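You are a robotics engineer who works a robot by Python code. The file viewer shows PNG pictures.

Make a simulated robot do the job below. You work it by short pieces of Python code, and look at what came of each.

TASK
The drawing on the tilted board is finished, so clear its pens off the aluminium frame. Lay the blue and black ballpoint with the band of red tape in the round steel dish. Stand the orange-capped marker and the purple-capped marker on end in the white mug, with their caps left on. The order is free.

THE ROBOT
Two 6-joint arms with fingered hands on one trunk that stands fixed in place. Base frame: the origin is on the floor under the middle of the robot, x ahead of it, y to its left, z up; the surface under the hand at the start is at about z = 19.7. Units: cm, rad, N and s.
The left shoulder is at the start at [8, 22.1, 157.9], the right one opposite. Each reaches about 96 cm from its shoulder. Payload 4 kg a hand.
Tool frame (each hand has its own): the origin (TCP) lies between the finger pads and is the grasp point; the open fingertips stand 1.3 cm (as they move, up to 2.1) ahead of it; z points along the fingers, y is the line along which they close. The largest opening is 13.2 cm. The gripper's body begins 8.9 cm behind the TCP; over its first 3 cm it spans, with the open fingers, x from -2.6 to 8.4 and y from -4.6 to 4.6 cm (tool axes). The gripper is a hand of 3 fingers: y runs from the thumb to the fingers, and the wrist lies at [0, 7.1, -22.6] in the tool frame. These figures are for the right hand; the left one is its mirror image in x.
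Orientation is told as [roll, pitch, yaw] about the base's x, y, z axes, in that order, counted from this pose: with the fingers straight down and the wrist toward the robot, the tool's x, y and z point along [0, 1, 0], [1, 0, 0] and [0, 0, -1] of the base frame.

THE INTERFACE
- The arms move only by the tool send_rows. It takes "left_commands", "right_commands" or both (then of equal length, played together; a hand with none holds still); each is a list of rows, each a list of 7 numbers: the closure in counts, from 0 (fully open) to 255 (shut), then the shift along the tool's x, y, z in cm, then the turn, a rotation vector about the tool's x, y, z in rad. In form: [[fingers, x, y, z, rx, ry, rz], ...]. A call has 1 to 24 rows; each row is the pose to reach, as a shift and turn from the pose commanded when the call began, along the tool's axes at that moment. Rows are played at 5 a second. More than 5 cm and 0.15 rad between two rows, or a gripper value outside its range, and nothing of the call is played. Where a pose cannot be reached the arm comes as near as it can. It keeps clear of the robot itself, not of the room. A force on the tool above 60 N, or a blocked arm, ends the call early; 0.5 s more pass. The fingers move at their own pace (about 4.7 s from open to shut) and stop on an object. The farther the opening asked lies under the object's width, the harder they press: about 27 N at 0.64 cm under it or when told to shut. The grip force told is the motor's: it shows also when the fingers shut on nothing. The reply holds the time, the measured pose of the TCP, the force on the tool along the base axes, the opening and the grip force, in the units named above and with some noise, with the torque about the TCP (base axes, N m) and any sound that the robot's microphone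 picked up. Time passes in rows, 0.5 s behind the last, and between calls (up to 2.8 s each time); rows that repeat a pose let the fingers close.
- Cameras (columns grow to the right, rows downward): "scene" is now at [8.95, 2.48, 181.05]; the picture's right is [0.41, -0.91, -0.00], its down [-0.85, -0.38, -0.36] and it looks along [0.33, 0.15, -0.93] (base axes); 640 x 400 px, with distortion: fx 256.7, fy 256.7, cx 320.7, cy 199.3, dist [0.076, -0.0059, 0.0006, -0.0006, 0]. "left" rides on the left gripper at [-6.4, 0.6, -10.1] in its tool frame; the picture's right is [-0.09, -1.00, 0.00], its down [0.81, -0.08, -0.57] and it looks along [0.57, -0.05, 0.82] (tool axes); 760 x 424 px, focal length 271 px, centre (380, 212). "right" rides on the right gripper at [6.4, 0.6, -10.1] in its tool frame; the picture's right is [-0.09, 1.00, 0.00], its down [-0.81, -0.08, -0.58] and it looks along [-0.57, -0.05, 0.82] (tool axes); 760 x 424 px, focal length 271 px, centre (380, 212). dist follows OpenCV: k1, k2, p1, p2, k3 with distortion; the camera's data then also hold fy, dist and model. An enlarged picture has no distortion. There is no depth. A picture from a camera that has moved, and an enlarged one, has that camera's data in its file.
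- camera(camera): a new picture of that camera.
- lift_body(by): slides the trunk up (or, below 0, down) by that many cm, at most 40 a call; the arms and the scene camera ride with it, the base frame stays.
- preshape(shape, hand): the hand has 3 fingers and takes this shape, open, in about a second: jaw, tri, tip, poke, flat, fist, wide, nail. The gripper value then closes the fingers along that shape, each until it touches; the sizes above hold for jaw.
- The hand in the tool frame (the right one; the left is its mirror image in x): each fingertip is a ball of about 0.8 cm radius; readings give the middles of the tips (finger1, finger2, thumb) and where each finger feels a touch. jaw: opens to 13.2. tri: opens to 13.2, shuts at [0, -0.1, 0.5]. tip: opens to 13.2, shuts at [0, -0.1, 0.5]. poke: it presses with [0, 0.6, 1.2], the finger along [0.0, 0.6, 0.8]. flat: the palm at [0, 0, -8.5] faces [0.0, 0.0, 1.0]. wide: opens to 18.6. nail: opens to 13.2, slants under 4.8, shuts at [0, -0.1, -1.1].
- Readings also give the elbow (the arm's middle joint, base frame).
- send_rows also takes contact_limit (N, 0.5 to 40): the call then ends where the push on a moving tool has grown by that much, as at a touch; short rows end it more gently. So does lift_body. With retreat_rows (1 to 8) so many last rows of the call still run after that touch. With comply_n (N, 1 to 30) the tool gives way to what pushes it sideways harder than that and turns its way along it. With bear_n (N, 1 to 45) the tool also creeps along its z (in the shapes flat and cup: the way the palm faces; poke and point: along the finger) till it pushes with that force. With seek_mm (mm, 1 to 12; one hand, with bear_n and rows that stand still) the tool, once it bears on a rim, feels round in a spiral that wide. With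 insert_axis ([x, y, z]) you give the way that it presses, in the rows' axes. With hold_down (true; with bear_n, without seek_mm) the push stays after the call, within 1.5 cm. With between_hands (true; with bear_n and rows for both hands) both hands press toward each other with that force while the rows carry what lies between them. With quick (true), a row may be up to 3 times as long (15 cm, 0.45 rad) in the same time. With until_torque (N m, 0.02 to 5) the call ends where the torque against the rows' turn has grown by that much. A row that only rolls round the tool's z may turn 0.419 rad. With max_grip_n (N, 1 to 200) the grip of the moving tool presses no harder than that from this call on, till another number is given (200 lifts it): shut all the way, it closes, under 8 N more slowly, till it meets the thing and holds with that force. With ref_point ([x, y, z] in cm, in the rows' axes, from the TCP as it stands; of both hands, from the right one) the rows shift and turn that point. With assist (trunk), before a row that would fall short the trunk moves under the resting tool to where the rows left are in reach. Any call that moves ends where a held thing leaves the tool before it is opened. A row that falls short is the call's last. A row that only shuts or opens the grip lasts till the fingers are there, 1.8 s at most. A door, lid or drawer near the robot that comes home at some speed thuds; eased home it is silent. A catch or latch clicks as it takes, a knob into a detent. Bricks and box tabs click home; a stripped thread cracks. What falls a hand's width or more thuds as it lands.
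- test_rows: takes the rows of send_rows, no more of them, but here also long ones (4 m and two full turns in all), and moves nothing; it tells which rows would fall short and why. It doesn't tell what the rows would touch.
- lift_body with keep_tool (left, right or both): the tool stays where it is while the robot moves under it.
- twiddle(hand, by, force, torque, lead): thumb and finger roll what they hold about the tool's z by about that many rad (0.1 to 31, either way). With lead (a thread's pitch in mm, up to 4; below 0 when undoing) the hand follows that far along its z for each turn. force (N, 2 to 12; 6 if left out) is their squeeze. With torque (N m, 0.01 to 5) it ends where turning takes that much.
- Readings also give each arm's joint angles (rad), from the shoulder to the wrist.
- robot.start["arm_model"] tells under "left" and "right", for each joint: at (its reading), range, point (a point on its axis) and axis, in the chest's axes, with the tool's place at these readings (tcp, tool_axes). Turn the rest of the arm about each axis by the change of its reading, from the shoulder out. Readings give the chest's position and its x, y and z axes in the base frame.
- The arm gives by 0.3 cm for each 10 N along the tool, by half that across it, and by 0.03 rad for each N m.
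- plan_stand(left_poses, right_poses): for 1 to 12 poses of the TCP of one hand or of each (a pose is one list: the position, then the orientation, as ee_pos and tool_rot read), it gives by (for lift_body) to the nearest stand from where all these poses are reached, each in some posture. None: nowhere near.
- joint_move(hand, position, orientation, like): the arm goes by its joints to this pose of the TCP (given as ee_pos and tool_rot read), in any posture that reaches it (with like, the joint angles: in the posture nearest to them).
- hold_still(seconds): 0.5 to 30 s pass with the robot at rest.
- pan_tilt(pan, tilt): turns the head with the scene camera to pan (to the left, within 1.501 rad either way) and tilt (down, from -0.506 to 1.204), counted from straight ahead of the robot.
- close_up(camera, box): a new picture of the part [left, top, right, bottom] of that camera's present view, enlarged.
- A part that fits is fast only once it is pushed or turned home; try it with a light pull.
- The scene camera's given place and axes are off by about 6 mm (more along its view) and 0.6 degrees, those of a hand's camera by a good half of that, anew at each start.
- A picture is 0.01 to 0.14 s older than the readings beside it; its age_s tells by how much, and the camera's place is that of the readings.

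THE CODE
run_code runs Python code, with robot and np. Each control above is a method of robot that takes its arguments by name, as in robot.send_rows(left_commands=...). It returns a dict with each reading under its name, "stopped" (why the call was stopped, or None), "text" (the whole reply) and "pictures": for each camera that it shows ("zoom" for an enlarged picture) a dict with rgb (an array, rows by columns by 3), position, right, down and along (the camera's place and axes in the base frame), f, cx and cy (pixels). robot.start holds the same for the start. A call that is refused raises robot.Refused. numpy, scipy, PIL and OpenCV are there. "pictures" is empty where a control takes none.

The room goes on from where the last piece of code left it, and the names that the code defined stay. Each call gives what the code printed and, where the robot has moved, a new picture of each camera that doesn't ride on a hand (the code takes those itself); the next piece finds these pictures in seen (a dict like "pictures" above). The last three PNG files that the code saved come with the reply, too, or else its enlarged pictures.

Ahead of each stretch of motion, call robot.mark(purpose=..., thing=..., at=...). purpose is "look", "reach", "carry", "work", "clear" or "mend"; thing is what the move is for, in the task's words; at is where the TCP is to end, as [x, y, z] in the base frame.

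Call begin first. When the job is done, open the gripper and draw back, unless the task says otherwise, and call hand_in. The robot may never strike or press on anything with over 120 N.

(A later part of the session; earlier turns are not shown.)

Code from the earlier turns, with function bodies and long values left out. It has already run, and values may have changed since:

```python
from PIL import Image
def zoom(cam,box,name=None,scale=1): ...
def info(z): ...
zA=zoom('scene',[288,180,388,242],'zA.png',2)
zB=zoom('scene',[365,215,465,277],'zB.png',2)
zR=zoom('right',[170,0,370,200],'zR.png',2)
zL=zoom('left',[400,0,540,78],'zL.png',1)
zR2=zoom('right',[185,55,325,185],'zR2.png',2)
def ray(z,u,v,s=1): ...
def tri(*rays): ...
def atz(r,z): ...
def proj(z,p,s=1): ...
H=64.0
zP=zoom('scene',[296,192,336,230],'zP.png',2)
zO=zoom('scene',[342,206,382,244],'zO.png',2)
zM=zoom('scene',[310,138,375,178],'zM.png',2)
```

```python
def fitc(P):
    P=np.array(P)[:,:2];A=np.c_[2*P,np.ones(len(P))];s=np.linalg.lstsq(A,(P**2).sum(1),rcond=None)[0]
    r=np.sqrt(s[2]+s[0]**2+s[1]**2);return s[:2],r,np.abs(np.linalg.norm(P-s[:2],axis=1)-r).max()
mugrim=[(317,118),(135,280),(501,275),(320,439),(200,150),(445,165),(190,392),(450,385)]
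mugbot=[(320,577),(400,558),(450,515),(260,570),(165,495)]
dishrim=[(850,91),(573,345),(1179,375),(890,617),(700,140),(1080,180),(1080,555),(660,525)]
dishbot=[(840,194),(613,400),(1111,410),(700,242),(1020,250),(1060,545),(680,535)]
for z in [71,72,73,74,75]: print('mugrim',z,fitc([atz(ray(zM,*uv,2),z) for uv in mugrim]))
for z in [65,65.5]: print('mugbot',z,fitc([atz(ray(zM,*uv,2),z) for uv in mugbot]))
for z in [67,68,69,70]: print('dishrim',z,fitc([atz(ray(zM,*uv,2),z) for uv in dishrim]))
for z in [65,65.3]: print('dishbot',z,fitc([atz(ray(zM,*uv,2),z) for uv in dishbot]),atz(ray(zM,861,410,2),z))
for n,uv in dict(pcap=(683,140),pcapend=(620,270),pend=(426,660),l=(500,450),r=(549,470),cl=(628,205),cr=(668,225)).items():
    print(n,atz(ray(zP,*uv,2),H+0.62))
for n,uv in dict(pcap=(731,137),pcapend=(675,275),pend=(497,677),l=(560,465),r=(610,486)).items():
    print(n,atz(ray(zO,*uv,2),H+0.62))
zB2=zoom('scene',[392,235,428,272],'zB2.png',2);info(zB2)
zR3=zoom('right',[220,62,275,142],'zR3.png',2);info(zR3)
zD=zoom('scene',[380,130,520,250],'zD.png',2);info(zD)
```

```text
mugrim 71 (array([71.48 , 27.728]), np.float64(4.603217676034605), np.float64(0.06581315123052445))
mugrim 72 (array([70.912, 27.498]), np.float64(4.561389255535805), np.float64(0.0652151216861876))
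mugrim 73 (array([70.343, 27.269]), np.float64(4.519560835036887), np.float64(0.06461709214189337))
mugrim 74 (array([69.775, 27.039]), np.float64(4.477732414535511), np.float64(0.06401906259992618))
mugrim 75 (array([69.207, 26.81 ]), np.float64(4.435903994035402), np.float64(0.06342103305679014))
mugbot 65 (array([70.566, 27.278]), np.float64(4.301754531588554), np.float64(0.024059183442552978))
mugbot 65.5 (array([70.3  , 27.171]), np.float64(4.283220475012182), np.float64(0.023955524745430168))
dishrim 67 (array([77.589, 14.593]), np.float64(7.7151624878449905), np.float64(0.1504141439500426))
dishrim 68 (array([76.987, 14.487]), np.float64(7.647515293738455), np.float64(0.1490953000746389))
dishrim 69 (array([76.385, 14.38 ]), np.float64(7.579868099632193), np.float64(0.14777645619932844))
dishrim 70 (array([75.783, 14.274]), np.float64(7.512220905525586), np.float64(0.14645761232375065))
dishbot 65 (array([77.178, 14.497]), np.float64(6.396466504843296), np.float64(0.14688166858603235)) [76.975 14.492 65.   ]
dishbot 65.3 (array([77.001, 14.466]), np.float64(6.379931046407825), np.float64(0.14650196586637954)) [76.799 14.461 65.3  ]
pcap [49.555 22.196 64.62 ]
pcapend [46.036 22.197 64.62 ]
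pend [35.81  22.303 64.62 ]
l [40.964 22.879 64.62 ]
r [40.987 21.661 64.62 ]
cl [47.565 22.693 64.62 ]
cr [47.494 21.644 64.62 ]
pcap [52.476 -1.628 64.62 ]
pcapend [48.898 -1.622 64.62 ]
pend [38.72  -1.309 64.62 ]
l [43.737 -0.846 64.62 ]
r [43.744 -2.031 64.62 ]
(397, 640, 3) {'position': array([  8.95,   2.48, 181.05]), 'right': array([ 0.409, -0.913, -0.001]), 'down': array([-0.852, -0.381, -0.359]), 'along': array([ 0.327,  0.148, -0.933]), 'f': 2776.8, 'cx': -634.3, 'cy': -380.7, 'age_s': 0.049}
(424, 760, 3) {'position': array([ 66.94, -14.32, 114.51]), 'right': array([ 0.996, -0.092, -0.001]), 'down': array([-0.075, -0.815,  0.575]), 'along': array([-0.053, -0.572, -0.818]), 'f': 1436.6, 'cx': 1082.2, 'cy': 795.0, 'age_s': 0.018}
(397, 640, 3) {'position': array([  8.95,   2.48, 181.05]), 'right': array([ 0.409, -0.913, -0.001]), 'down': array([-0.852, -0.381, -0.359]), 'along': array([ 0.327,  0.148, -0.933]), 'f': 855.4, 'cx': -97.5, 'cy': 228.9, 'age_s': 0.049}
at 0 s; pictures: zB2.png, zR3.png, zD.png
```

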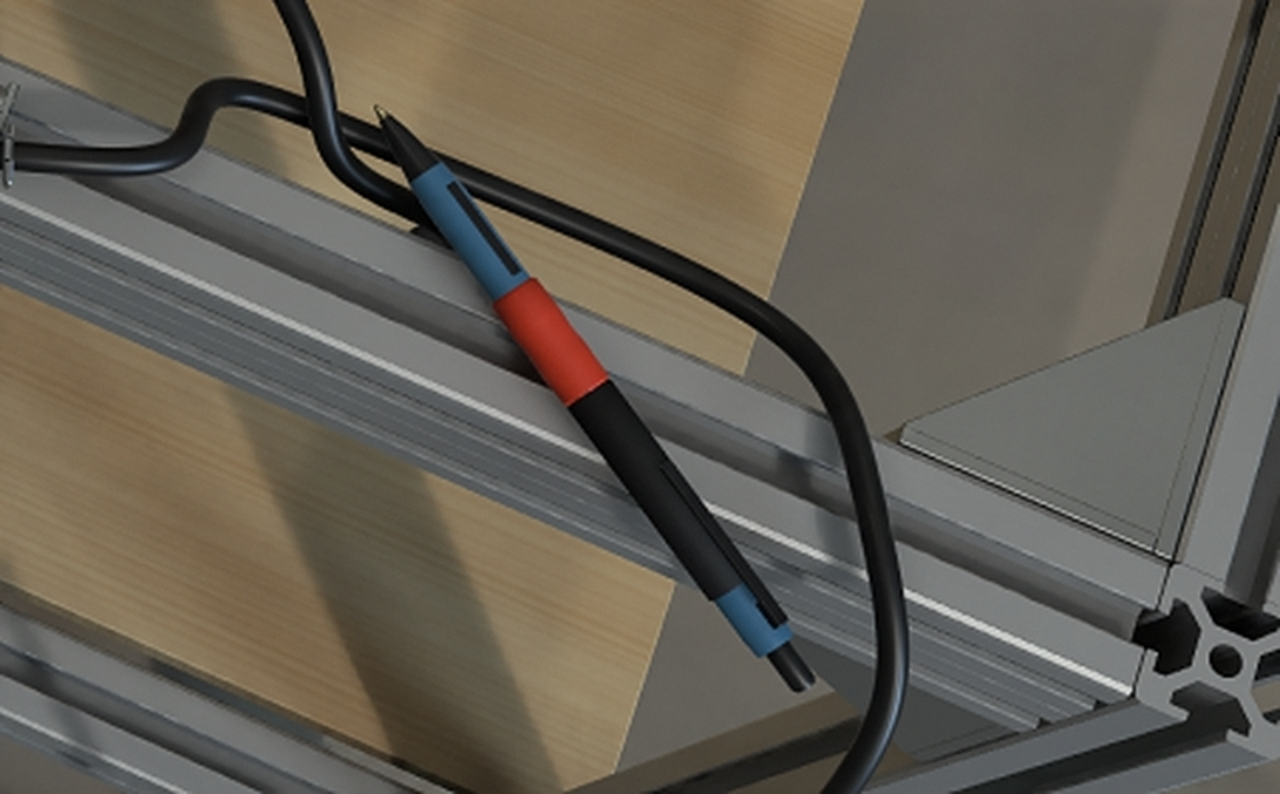

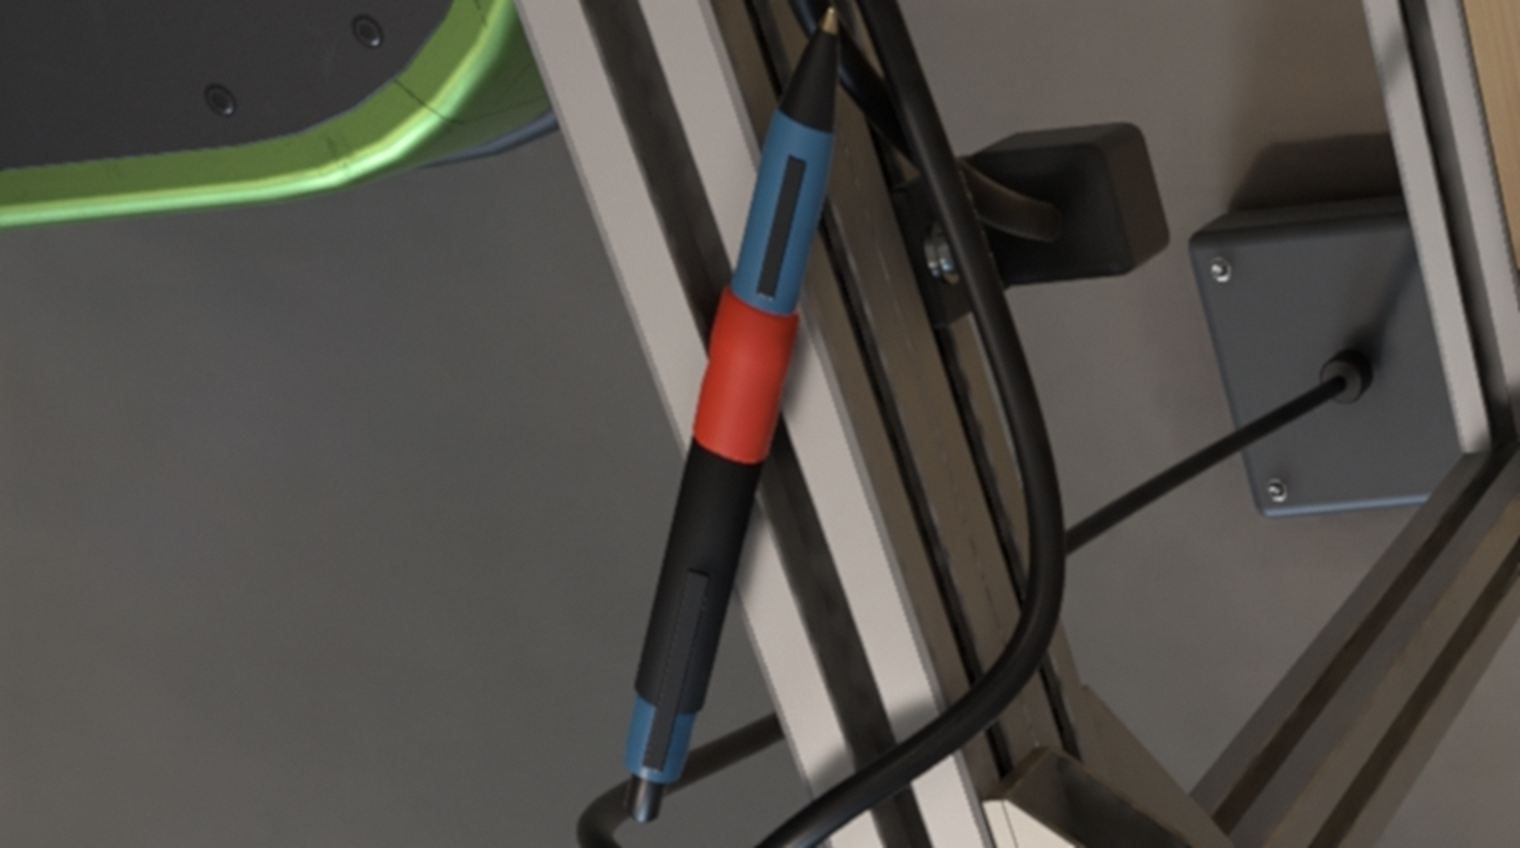

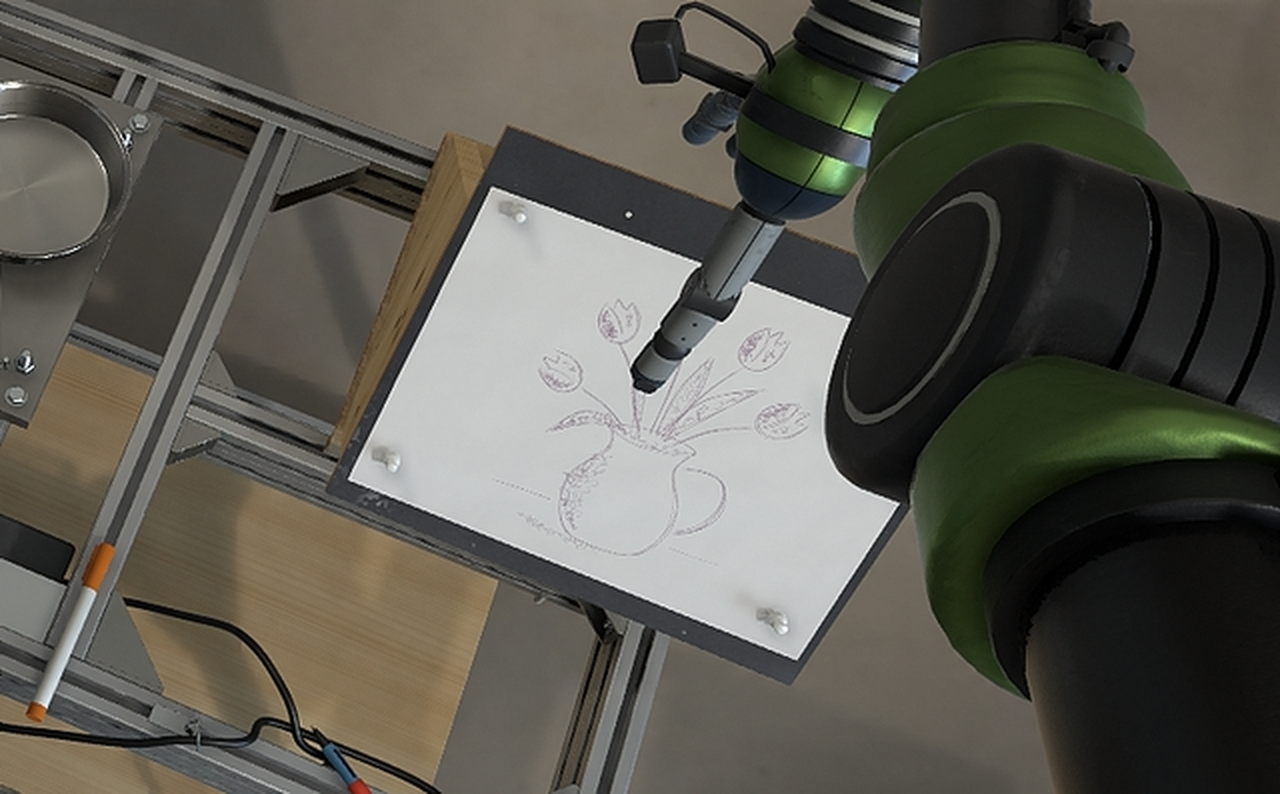

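```python
from scipy.spatial.transform import Rotation as Ro, Slerp
from scipy.optimize import least_squares
R0=np.array([[0,1,0],[1,0,0],[0,0,-1]],float).T
def rpy2R(rpy): return Ro.from_euler('xyz',rpy).as_matrix()@R0
def R2rpy(R): return Ro.from_matrix(R@R0.T).as_euler('xyz')
AM=robot.start['arm_model']
def fk(h,q,chz=157.92):
    m=AM[h];R=np.eye(3);t=np.zeros(3);pts=[]
    for i in range(7):
        a=np.array(m['axis'][i]);p=np.array(m['point'][i]);pts.append(R@p+t)
        if np.linalg.norm(a)<.5: continue
        Ri=Ro.from_rotvec(a/np.linalg.norm(a)*(q[i]-m['at'][i])).as_matrix()
        t=t+R@(p-Ri@p);R=R@Ri
    C=np.array(robot.start['chest axes']).T;c=np.array([0.62,0.08,chz])
    return C@(R@np.array(m['tcp'])+t)+c, C@R@np.array(m['tool_axes']).T,[C@p+c for p in pts]
idx=[0,1,3,4,5,6]
def ik(h,p,R,chz,q0=None):
    m=AM[h];rg=np.array(m['range'])[idx]
    q0=np.array(m['at'] if q0 is None else q0)
    def f(x):
        q=np.zeros(7);q[idx]=x;pp,RR,_=fk(h,q,chz)
        return np.r_[pp-p,30*Ro.from_matrix(RR@R.T).as_rotvec()]
    s=least_squares(f,np.clip(q0[idx],rg[:,0]+1e-3,rg[:,1]-1e-3),bounds=(rg[:,0],rg[:,1]),max_nfev=60)
    q=np.zeros(7);q[idx]=s.x;return q,np.linalg.norm(s.fun)
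for h in AM: print(fk(h,AM[h]['at'])[:2])
D=np.radians
def Rz(a): return Ro.from_euler('z',a,degrees=True).as_matrix()
def Ry(a): return Ro.from_euler('y',a,degrees=True).as_matrix()
def Rx(a): return Ro.from_euler('x',a,degrees=True).as_matrix()
cases={
'L purple':('left',[45.3,22.2,65.3],Rz(90)@R0),
'L orange':('left',[48.3,-1.6,65.3],Rz(90)@R0),
'L mug':('left',[71,27.3,75],Ry(-70)@Rz(90)@R0),
'L mug up':('left',[71,27.3,86],Ry(-70)@Rz(90)@R0),
'R orange':('right',[48.3,-1.6,65.3],Rz(-90)@R0),
'R mug':('right',[71,27.3,75],Rz(40)@Ry(-70)@Rz(-90)@R0),
'R ball':('right',[42.3,-24,65.3],Rz(-33.7)@R0),
'R ball2':('right',[42.3,-24,65.3],Rz(146.3)@R0),
'L ball':('left',[42.3,-24,65.3],Rz(-33.7)@R0),
'L ball2':('left',[42.3,-24,65.3],Rz(146.3)@R0),
'R dish':('right',[77,14.5,68],Rz(28)@Ry(-12)@Rz(-120)@R0),
'L dish':('left',[77,14.5,68],Ry(-10)@Rz(120)@R0),
}
for n,(h,p,R) in cases.items():
    print(n)
    for chz in [145,135,125,115,105]:
        best=None
        for q6 in [-2,0,2]:
            q,e=ik(h,np.array(p),R,chz,[0,.5,0,1,0,-1.2,q6])
            if best is None or e<best[1]-1e-3: best=(q,e)
        print('   ',chz,best[0],round(best[1],2))
for n,(a,b) in dict(nl=((328,491),(990,37)),).items(): print(tri(ray(zD,*a,2),ray(zR,*b,2)))
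pr=robot.camera(camera='right')['pictures']['right']
print(tri(ray(zD,628,214,2),ray(pr,502,106)), tri(ray(zD,792,684,2),ray(pr,358,217)))
```

```text
(array([53.986, 40.942, 94.467]), array([[-0.   ,  1.   ,  0.002],
       [ 1.   ,  0.   , -0.   ],
       [-0.   ,  0.002, -1.   ]]))
(array([ 66.004, -20.852, 104.69 ]), array([[ 0.   ,  1.   ,  0.002],
       [ 1.   ,  0.   ,  0.   ],
       [ 0.   ,  0.002, -1.   ]]))
L purple
    145 [ 0.191  0.186  0.     0.839 -2.421  1.273 -2.07 ] 0.0
    135 [ 0.191  0.031  0.     1.363 -2.458  1.556 -1.83 ] 0.0
    125 [ 0.191 -0.007  0.     1.699  0.702 -1.786  1.503] 0.0
    115 [ 0.19   0.034  0.     1.948  0.768 -2.002  1.708] 0.0
    105 [ 0.153  0.055  0.     2.148  0.82  -2.007  1.904] 5.13
L orange
    145 [-0.391  0.632  0.     0.041 -2.019  0.72  -2.079] 0.0
    135 [-0.391  0.194  0.     1.159 -2.434  1.155 -1.41 ] 0.0
    125 [-0.391  0.144  0.     1.52   0.647 -1.397  1.935] 0.0
    115 [-0.391  0.178  0.     1.771  0.637 -1.626  2.105] 0.0
    105 [-0.391  0.283  0.     1.942  0.665 -1.846  2.275] 0.0
L mug
    145 [ 0.27   0.517  0.     0.212  1.81  -0.95  -0.583] 3.43
    135 [ 0.286  0.271  0.     0.887  1.527 -0.963 -0.093] 0.0
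    125 [ 0.286  0.157  0.     1.354 -1.845  1.02  -2.818] 0.0
    115 [ 0.286  0.15   0.     1.654 -1.997  1.121 -2.503] 0.0
    105 [ 0.286  0.219  0.     1.865 -2.099  1.251 -2.235] 0.0
L mug up
    145 [ 0.286  0.252  0.     0.949  1.498 -0.965 -0.042] 0.0
    135 [ 0.286  0.152  0.     1.389 -1.863  1.028 -2.783] 0.0
    125 [ 0.286  0.154  0.     1.679 -2.01   1.133 -2.475] 0.0
    115 [ 0.286  0.23   0.     1.882 -2.106  1.265 -2.21 ] 0.0
    105 [ 0.286  0.374  0.     2.009 -2.161  1.41  -1.974] 0.0
R orange
    145 [-0.322  0.385  0.     0.532  0.9   -0.893  1.313] 0.0
    135 [-0.322  0.161  0.     1.203 -2.43   1.206 -1.458] 0.0
    125 [-0.322  0.114  0.     1.558  0.662 -1.445  1.884] 0.0
    115 [-0.322  0.149  0.     1.808  0.66  -1.671  2.059] 0.0
    105 [-0.322  0.257  0.     1.98   0.697 -1.89   2.238] 0.0
R mug
    145 [-0.571  0.684  0.     0.211  1.746 -0.732 -0.344] 13.1
    135 [-0.556  0.761  0.     0.211  1.712 -0.782 -0.294] 6.68
    125 [-0.538  0.854  0.     0.211  1.653 -0.842 -0.209] 0.89
    115 [-0.535  0.64   0.     0.91   1.25  -0.914  0.413] 0.0
    105 [-0.535  0.645  0.     1.193  1.069 -1.03   0.733] 0.0
R ball
    145 [ 0.144  0.29   0.     0.687  0.28  -1.623  0.364] 0.0
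    135 [ 0.144  0.105  0.     1.273  0.31  -2.007  0.484] 0.03
    125 [ 0.096 -0.027  0.     1.604  0.353 -2.007  0.613] 7.27
    115 [ 0.047 -0.159  0.     1.943  0.4   -2.007  0.748] 13.42
    105 [ 0.001 -0.253  0.     2.23   0.45  -2.007  0.88 ] 18.97
R ball2
    145 [-0.071 -0.099  0.     1.179 -0.734 -0.628 -1.975] 0.0
    135 [-0.071 -0.222  0.     1.616 -0.535 -0.883 -2.246] 0.0
    125 [-0.071 -0.259  0.     1.943 -0.448 -1.138 -2.407] 0.0
    115 [-0.071 -0.217  0.     2.202 -0.41  -1.413 -2.538] 0.0
    105 [-0.071 -0.078  0.     2.399 -0.41  -1.721 -2.671] 0.0
L ball
    145 [-0.898  0.712  0.     0.211  0.197 -1.397  0.227] 11.46
    135 [-0.896  0.822  0.     0.211  0.196 -1.59   0.254] 6.06
    125 [-0.895  0.942  0.     0.211  0.2   -1.791  0.285] 1.59
    115 [-0.894  1.051  0.     0.252  0.214 -2.007  0.326] 1.94
    105 [-0.9    1.276  0.     0.035  0.219 -2.007  0.345] 4.93
L ball2
    145 [-0.974  0.615  0.     0.212  2.056  0.265  1.372] 4.14
    135 [-0.978  0.456  0.     0.77  -0.44  -0.612 -2.469] 0.0
    125 [-0.978  0.354  0.     1.232 -0.306 -0.948 -2.655] 0.0
    115 [-0.978  0.368  0.     1.503 -0.263 -1.222 -2.745] 0.0
    105 [-0.978  0.453  0.     1.677 -0.248 -1.473 -2.812] 0.0
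R dish
    145 [-0.425  0.766  0.     0.211  1.179 -0.594  1.066] 16.31
    135 [-0.417  0.866  0.     0.211  1.05  -0.676  1.231] 10.58
    125 [-0.409  0.982  0.     0.211  0.928 -0.787  1.399] 5.84
    115 [-0.404  1.112  0.     0.211  0.829 -0.919  1.556] 2.24
    105 [-0.4    1.319  0.     0.068 -2.354  1.    -1.513] 0.0
L dish
    145 [-0.041  0.714  0.     0.212 -1.959  0.565 -1.994] 10.06
    135 [-0.031  0.822  0.     0.212 -2.127  0.666 -1.788] 4.01
    125 [-0.024  0.783  0.     0.557  0.76  -0.915  1.715] 0.0
    115 [-0.024  0.704  0.     0.998  0.627 -1.195  1.98 ] 0.0
    105 [-0.024  0.755  0.     1.201  0.587 -1.403  2.13 ] 0.0
(array([ 59.811, -12.972,  71.731]), [0.67, 0.67])
(array([ 78.806, -22.856,  85.439]), [0.3, 0.3]) (array([ 59.6  , -45.731,  70.767]), [0.0, 0.0])
at 0 s; pictures: none, as the robot has not moved
```

```python
S=dict(robot.start)
def upd(r):
    for k,v in r.items():
        if k not in('pictures',): S[k]=v
    return r
def pose(h): return np.array(S[h+'_ee_pos'],float),rpy2R(S[h+'_tool_rot'])
def chz(): return S['chest position'][2]
def rows(h,path,cl):
    p0,Rr=pose(h);cl=np.broadcast_to(cl,(len(path),))
    return [[float(c),*map(float,Rr.T@(p-p0)),*map(float,Ro.from_matrix(Rr.T@R).as_rotvec())] for (p,R),c in zip(path,cl)]
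def ease(n,a=0.25):
    t=np.arange(1,n+1)/n;v=1/(1-a)
    return np.where(t<a,v*t*t/(2*a),np.where(t>1-a,1-v*(1-t)**2/(2*a),v*(t-a/2)))
def line(h,p1,R1,n,a=0.25,start=None):
    p0,Rr=start or pose(h);w=Ro.from_matrix(R1@Rr.T).as_rotvec()
    return [(p0+(np.array(p1)-p0)*s,Ro.from_rotvec(w*s).as_matrix()@Rr) for s in ease(n,a)]
def steps(h,path):
    P=[pose(h)]+path
    return max(np.linalg.norm(a[0]-b[0]) for a,b in zip(P,P[1:])),max(Ro.from_matrix(a[1]@b[1].T).magnitude() for a,b in zip(P,P[1:]))
def check(h,path,z=None,every=2,q=None):
    q=np.array(S[h+'_joint angles']) if q is None else q
    for i,(p,R) in enumerate(path):
        q,e=ik(h,p,R,z or chz(),q)
        if i%every==0 or i==len(path)-1: print(i,p,q,round(e,2),'elbow',fk(h,q,z or chz())[2][3].round(0))
    return q
def jpath(h,p1,R1,n,q6,a=0.2):
    p0,Rr=pose(h);q0=np.array(S[h+'_joint angles'])
    q1,e=ik(h,np.array(p1),R1,chz(),q6);print(h,q1,e)
    pf,Rf,_=fk(h,q0,chz());dp=p0-pf;dw=Ro.from_matrix(Rr@Rf.T).as_rotvec()
    out=[]
    for s in ease(n,a):
        p,R,_=fk(h,q0+(q1-q0)*s,chz());out.append((p+dp*(1-s),Ro.from_rotvec(dw*(1-s)).as_matrix()@R))
    return out
RL=Rz(89.6)@R0; RR=Rz(146.3)@R0
pl=jpath('left',[45.0,22.3,93.0],RL,24,[.2,0,0,1.5,.7,-1.7,1.4])
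prr=jpath('right',[42.2,-24.3,96.0],RR,24,[0,-.2,0,1.9,-.45,-1.1,-2.4])
for h,pa in(('left',pl),('right',prr)):
    print(steps(h,pa))
    for p,R in pa[::3]: print(p,R2rpy(R))
print(robot.test_rows(left_commands=rows('left',pl,0),right_commands=rows('right',prr,0))['text'])
pl2=line('left',[45.0,22.3,93.0],RL,24,.2);pr2=line('right',[42.2,-24.3,96.0],RR,24,.2)
check('left',pl2);check('right',pr2)
print(robot.test_rows(left_commands=rows('left',pl2,0),right_commands=rows('right',pr2,0))['text'])
```

```text
left [ 0.194 -0.004  0.     1.544  0.686 -1.676  1.396] 2.2093854761954277e-14
right [-0.061 -0.261  0.     1.879 -0.457 -1.076 -2.385] 3.5298000804317653e-12
(np.float64(1.6467980378976568), 0.0879305813490194)
[54.265 41.022 94.211] [ 0.002 -0.001  0.008]
[54.672 39.984 93.291] [ 0.03  -0.064  0.12 ]
[54.843 37.907 92.047] [ 0.047 -0.164  0.346]
[54.183 35.533 91.31 ] [ 0.024 -0.228  0.596]
[52.71  32.803 91.022] [-0.017 -0.24   0.859]
[50.523 29.615 91.174] [-0.049 -0.195  1.12 ]
[47.756 25.913 91.853] [-0.046 -0.103  1.365]
[45.46  22.902 92.775] [-0.01  -0.017  1.533]
(np.float64(2.20029442925581), 0.14710565512172785)
[ 66.426 -20.628 104.221] [ 0.005 -0.005  0.011]
[ 66.8   -19.568 101.367] [ 0.078 -0.11   0.177]
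[ 65.842 -17.805  97.293] [ 0.129 -0.299  0.52 ]
[ 62.696 -16.682  94.518] [ 0.07  -0.434  0.935]
[ 57.86  -16.683  92.871] [-0.053 -0.456  1.399]
[ 52.161 -18.101  92.374] [-0.141 -0.354  1.846]
[ 46.504 -20.945  93.402] [-0.121 -0.172  2.24 ]
[ 42.838 -23.724  95.457] [-0.026 -0.027  2.504]
every row is in reach
left fingertips at the last pose, as now bent (base frame): [[46.1, 29.5, 92.5], [43.7, 29.6, 92.5], [44.8, 14.6, 92.6]]
right fingertips at the last pose, as now bent (base frame): [[35.0, -21.3, 95.6], [36.3, -19.3, 95.6], [48.0, -28.6, 95.7]]
0 [54.18  40.988 94.273] [ 0.342  0.606  0.     0.705 -0.231 -1.975 -0.35 ] 0.0 elbow [ 31.  30. 129.]
2 [53.779 40.173 94.218] [ 0.339  0.581  0.     0.747 -0.185 -2.005 -0.281] 0.0 elbow [ 30.  30. 129.]
4 [52.98  38.546 94.107] [ 0.334  0.572  0.     0.738 -0.087 -2.007 -0.13 ] 0.9 elbow [ 30.  30. 128.]
6 [52.019 36.588 93.973] [ 0.326  0.54   0.     0.766  0.035 -2.007  0.054] 1.78 elbow [ 29.  29. 128.]
8 [51.057 34.631 93.84 ] [ 0.315  0.473  0.     0.859  0.159 -2.007  0.245] 2.32 elbow [ 28.  28. 126.]
10 [50.096 32.674 93.707] [ 0.302  0.379  0.     1.007  0.282 -2.007  0.447] 2.27 elbow [ 25.  27. 125.]
12 [49.134 30.716 93.573] [ 0.29   0.289  0.     1.159  0.398 -2.007  0.649] 1.46 elbow [ 22.  26. 123.]
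14 [48.173 28.759 93.44 ] [ 0.283  0.217  0.     1.286  0.5   -2.005  0.84 ] 0.0 elbow [ 19.  25. 122.]
16 [47.211 26.802 93.307] [ 0.264  0.15   0.     1.369  0.58  -1.925  1.018] 0.0 elbow [ 17.  25. 121.]
18 [46.25  24.844 93.173] [ 0.239  0.083  0.     1.449  0.639 -1.827  1.186] 0.0 elbow [ 15.  24. 121.]
20 [45.451 23.217 93.062] [ 0.212  0.027  0.     1.511  0.673 -1.733  1.321] 0.0 elbow [ 13.  23. 121.]
22 [45.05  22.402 93.007] [ 0.196 -0.     0.     1.54   0.685 -1.682  1.388] 0.0 elbow [ 12.  23. 120.]
23 [45.  22.3 93. ] [ 0.194 -0.004  0.     1.544  0.686 -1.676  1.396] 0.0 elbow [ 12.  23. 120.]
0 [ 66.249 -20.72  104.384] [-0.023  1.027  0.     0.211  0.005 -1.935  0.009] 0.17 elbow [ 42. -21. 142.]
2 [ 65.199 -20.876 104.018] [-0.033  1.1    0.     0.035 -0.062 -1.838 -0.086] 0.26 elbow [ 43. -21. 144.]
4 [ 63.106 -21.188 103.288] [-0.054  1.077  0.     0.035 -0.192 -1.822 -0.271] 1.69 elbow [ 43. -20. 144.]
6 [ 60.587 -21.562 102.41 ] [-0.08   1.046  0.     0.035 -0.339 -1.775 -0.482] 3.66 elbow [ 42. -19. 142.]
8 [ 58.068 -21.938 101.532] [-0.105  1.012  0.     0.035 -0.469 -1.703 -0.678] 5.85 elbow [ 42. -19. 141.]
10 [ 55.549 -22.312 100.654] [-0.13   0.974  0.     0.035 -0.582 -1.61  -0.859] 8.22 elbow [ 41. -18. 140.]
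12 [ 53.031 -22.688  99.776] [-0.152  0.933  0.     0.035 -0.678 -1.499 -1.027] 10.7 elbow [ 40. -17. 139.]
14 [ 50.512 -23.062  98.898] [-0.169  0.889  0.     0.035 -0.758 -1.37  -1.186] 13.23 elbow [ 39. -17. 137.]
16 [ 47.993 -23.438  98.02 ] [-0.181  0.842  0.     0.035 -0.822 -1.225 -1.343] 15.75 elbow [ 38. -17. 136.]
18 [ 45.474 -23.812  97.142] [-0.181  0.793  0.     0.035 -0.867 -1.059 -1.509] 18.19 elbow [ 37. -17. 134.]
20 [ 43.381 -24.124  96.412] [-0.167  0.752  0.     0.035 -0.881 -0.9   -1.67 ] 20.07 elbow [ 36. -17. 133.]
22 [ 42.331 -24.28   96.046] [-0.151  0.732  0.     0.035 -0.872 -0.81  -1.769] 20.95 elbow [ 36. -18. 133.]
23 [ 42.2 -24.3  96. ] [-0.149  0.73   0.     0.035 -0.87  -0.798 -1.783] 21.06 elbow [ 36. -18. 133.]
left hand would fall short: row 4, 5, 6, 7, 8, 9, 10, 11, 12, 13, 14, 15, 16, 17, 18, 19, 20, 21, 22, 23, 24 (row 4: joint 5 at its end (1 is at the shoulder); short by 0.7 cm and 0.052 rad; another posture of the arm reaches the last pose; with assist the robot looks for a place from which the rows are in reach)
right hand would fall short: row 2, 3, 4, 5, 6, 7, 8, 9, 10, 11, 12, 13, 14, 15, 16, 17, 18, 19, 20, 21, 22, 23, 24 (row 2: joint 5 at its end (1 is at the shoulder); short by 0.4 cm and 0.017 rad; another posture of the arm reaches the last pose; with assist the robot looks for a place from which the rows are in reach)
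left fingertips at the last pose, as now bent (base frame): [[46.1, 29.5, 92.5], [43.7, 29.6, 92.5], [44.8, 14.6, 92.6]]
right fingertips at the last pose, as now bent (base frame): [[35.0, -21.3, 95.6], [36.3, -19.3, 95.6], [48.0, -28.6, 95.7]]
at 0 s; pictures: scene
```

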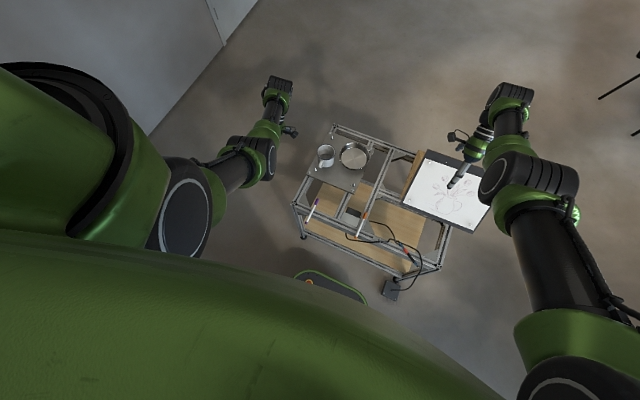

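```python
robot.mark(purpose='reach',thing='purple-capped marker (left hand) and ballpoint (right hand)',at=[45.0,22.3,72.0])
r=upd(robot.preshape(shape='nail',hand='left'))
print(r['left_fingertips'])
r=upd(robot.send_rows(left_commands=rows('left',pl,np.minimum(200,np.arange(1,25)*10)),right_commands=rows('right',prr,0)))
print(r['text'])
def cam(c,name=None):
    z=robot.camera(camera=c)['pictures'][c]
    if name: Image.fromarray(z['rgb']).save(name)
    return z
cl1=cam('left','left.png');cr1=cam('right','right.png')
```

```text
[[-1.12, 7.47, 0.49], [1.28, 7.42, 0.5], [-0.02, -7.52, 0.34]]
t: 6.8
left_ee_pos: [44.98, 22.26, 93.25]
left_tool_rot: [-0.004, -0.002, 1.56]
left_wrist_force: [-0.1, 0.6, 0.1]
left_torque: [-0.01, 0.02, 0.03]
left_gripper_width: 2.78
left_gripper_force: 0.0
left_shape: nail
left_fingertips: [[-1.22, 2.26, -1.11], [1.14, 2.23, -1.05], [0.01, -2.31, -1.23]]
left_joint angles: [0.192, -0.01, 0.0, 1.559, 0.684, -1.677, 1.396]
left_elbow: [11.29, 22.41, 120.49]
right_ee_pos: [41.93, -24.37, 96.08]
right_tool_rot: [-0.004, -0.001, 2.556]
right_wrist_force: [0.2, 0.1, 0.2]
right_torque: [-0.01, 0.03, -0.01]
right_gripper_width: 13.21
right_gripper_force: 0.1
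right_shape: jaw
right_fingertips: [[1.22, 7.43, 0.58], [-1.21, 7.41, 0.57], [-0.01, -7.49, 0.42]]
right_joint angles: [-0.052, -0.276, 0.0, 1.899, -0.449, -1.073, -2.396]
right_elbow: [1.68, -22.37, 120.93]
left joints allow a turn about the tool's z of: [0.524, -1.396]
right joints allow a turn about the tool's z of: [1.396, -0.349]
trunk travel left (down, up): [-83.2, 0.8]
chest position: [0.2, -0.03, 157.91]
chest axes: [[1.0, 0.0, -0.0014], [0.0, 1.0, -0.0001], [0.0014, 0.0001, 1.0]]
head pan, tilt: [0.421, 1.201]
at 7 s; pictures: scene, left.png, right.png
```

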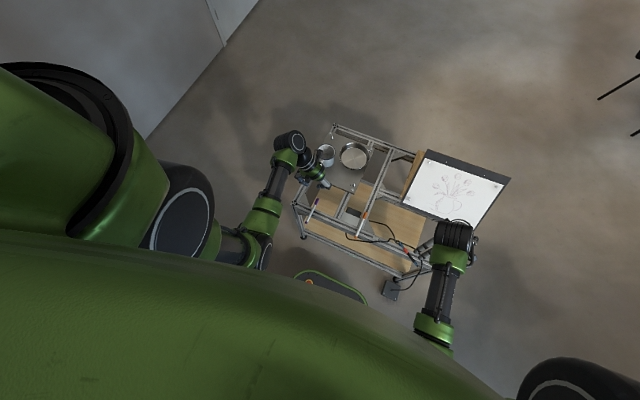

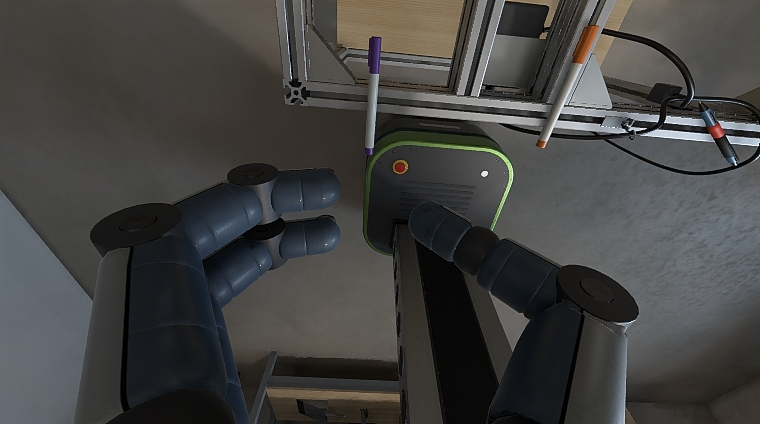

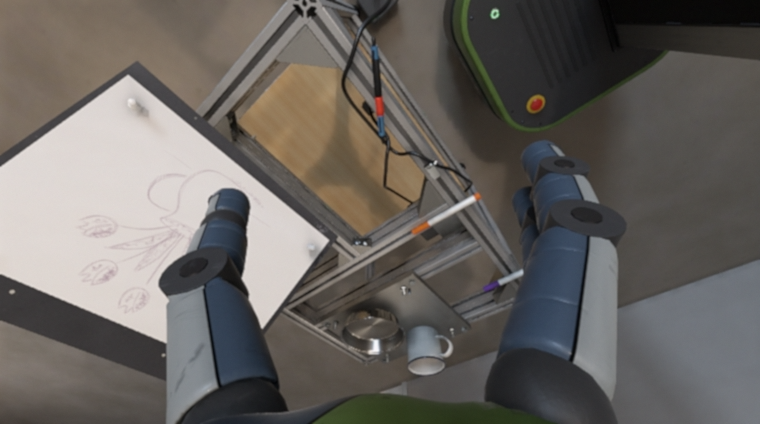

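```python
P1={h:pose(h) for h in('left','right')}
zM2=zoom('right',[325,300,465,378],'zM2.png',2);info(zM2)
zN=zoom('left',[270,150,480,267],'zN.png',2);info(zN)
zP2=zoom('left',[270,28,500,160],'zP2.png',2);info(zP2)
zO2=zoom('left',[500,15,760,175],None,2)
zB3=zoom('right',[280,0,480,145],None,2)
zO3=zoom('right',[380,180,540,300],None,2)
```

```text
(424, 760, 3) {'position': array([ 37.8 , -29.42, 106.16]), 'right': array([-0.776,  0.63 , -0.   ]), 'down': array([0.514, 0.633, 0.578]), 'along': array([ 0.365,  0.449, -0.816]), 'f': 1471.5, 'cx': 298.6, 'cy': -477.4, 'age_s': 0.026}
(424, 760, 3) {'position': array([ 51.45,  22.7 , 103.4 ]), 'right': array([ 0.081, -0.997, -0.002]), 'down': array([-0.817, -0.068,  0.572]), 'along': array([-0.57 , -0.045, -0.82 ]), 'f': 981.0, 'cx': 398.1, 'cy': 224.7, 'age_s': 0.033}
(424, 760, 3) {'position': array([ 51.45,  22.7 , 103.4 ]), 'right': array([ 0.081, -0.997, -0.002]), 'down': array([-0.817, -0.068,  0.572]), 'along': array([-0.57 , -0.045, -0.82 ]), 'f': 870.7, 'cx': 363.9, 'cy': 591.0, 'age_s': 0.033}
at 7 s; pictures: zM2.png, zN.png, zP2.png
```

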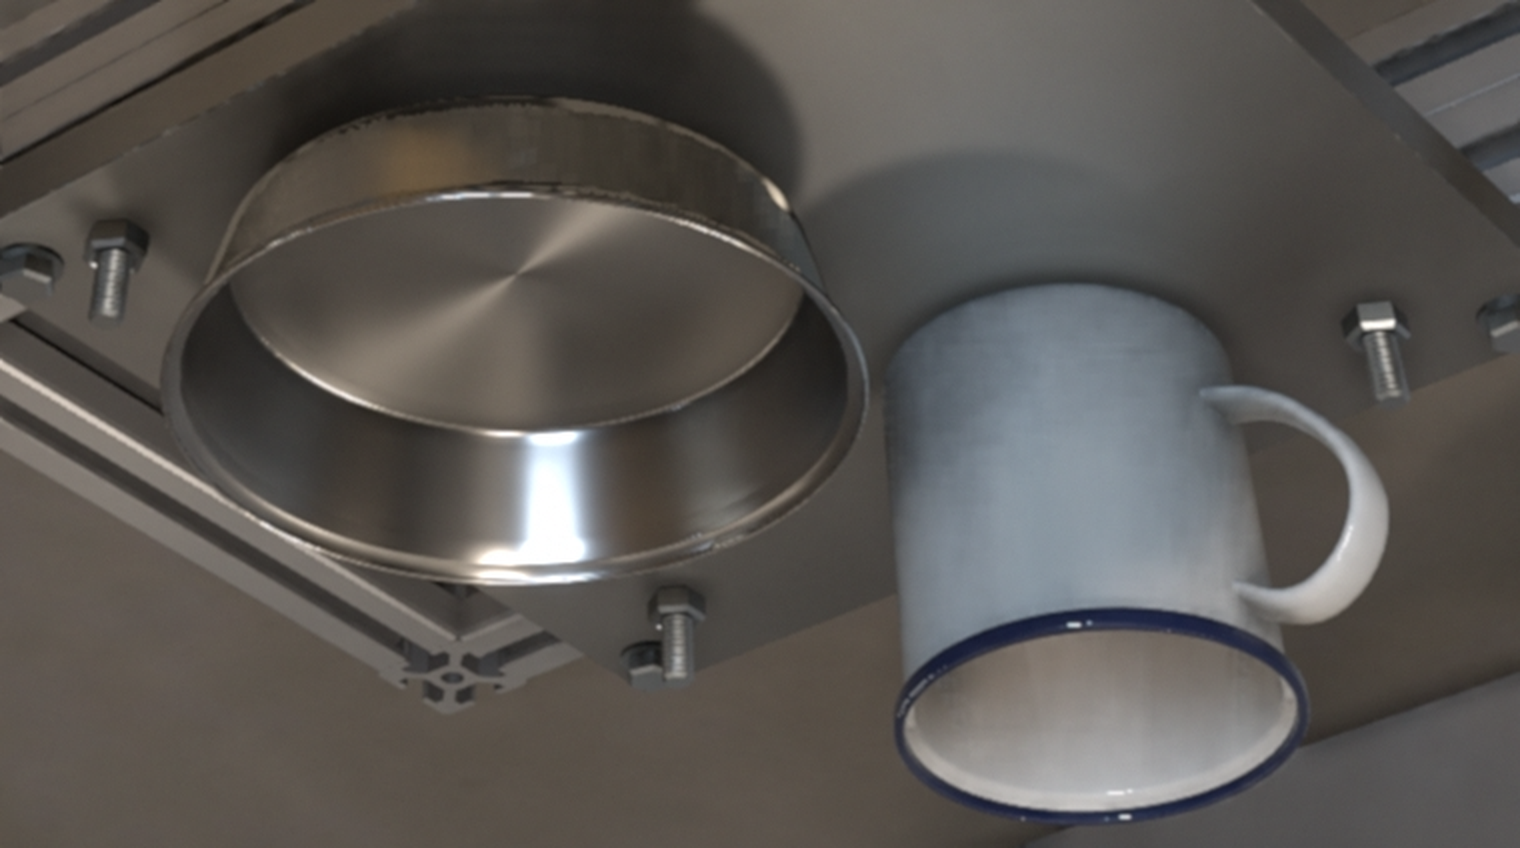

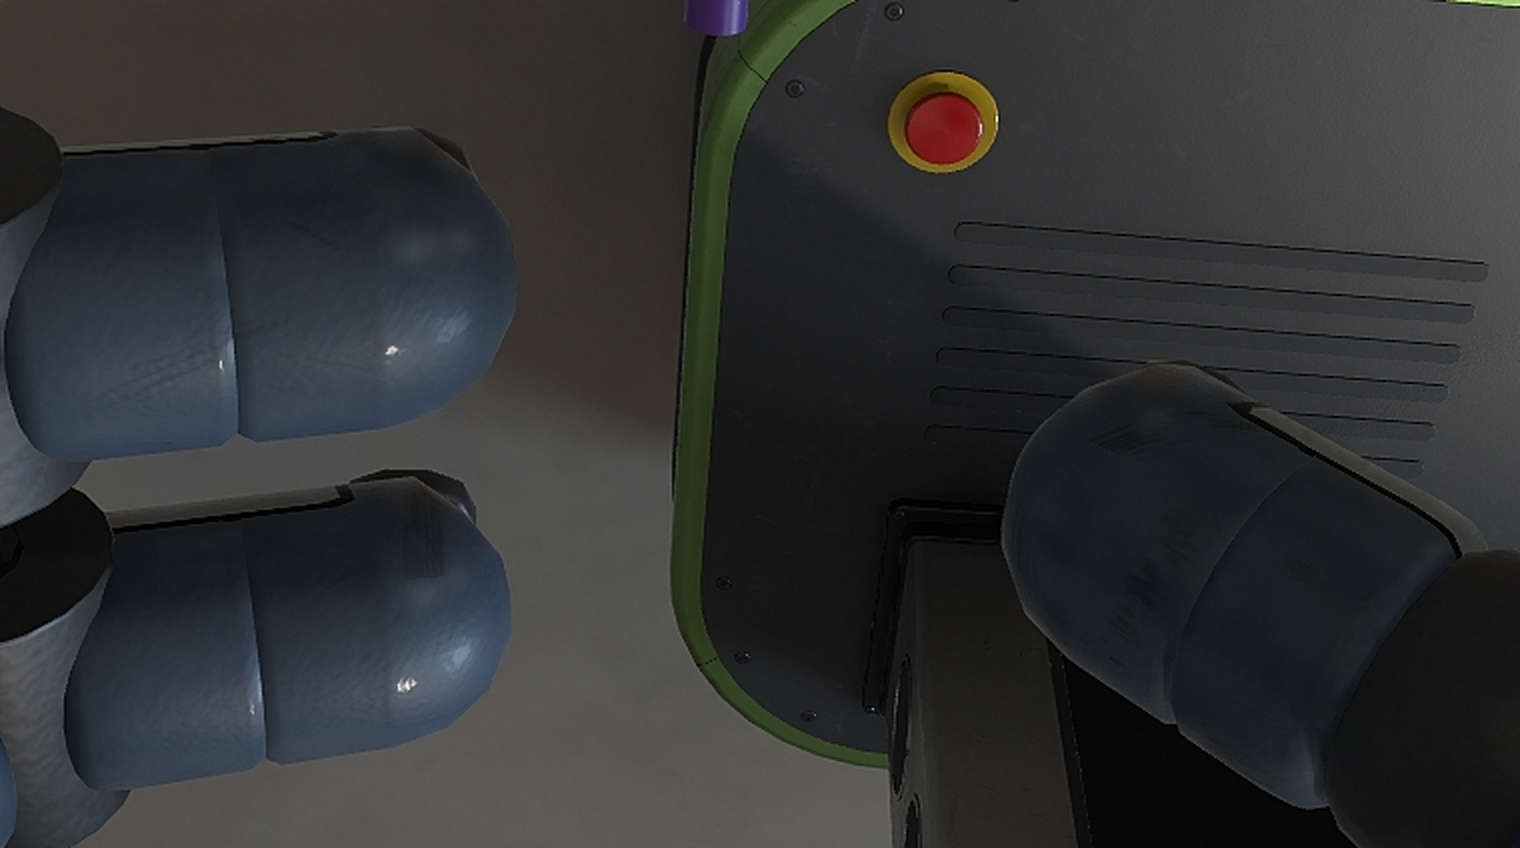

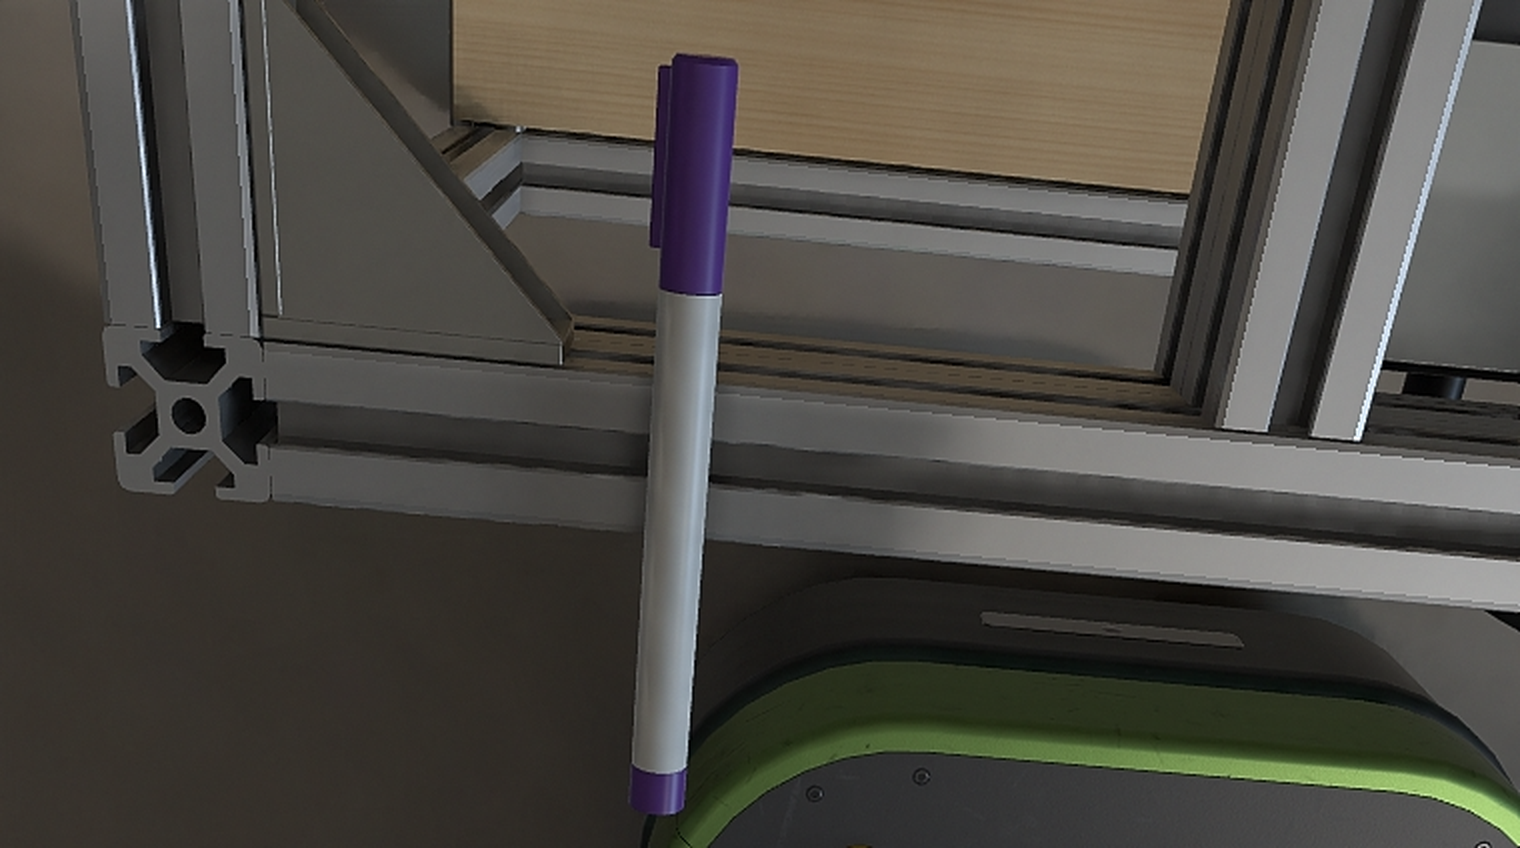

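```python
def save(z,name,s=2):
    im=Image.fromarray(z['rgb']);im.resize((im.width*s,im.height*s),Image.LANCZOS).save(name)
save(zO2,'zO2.png');save(zB3,'zB3.png');save(zO3,'zO3.png')
```

```text
at 7 s; pictures: zO2.png, zB3.png, zO3.png
```

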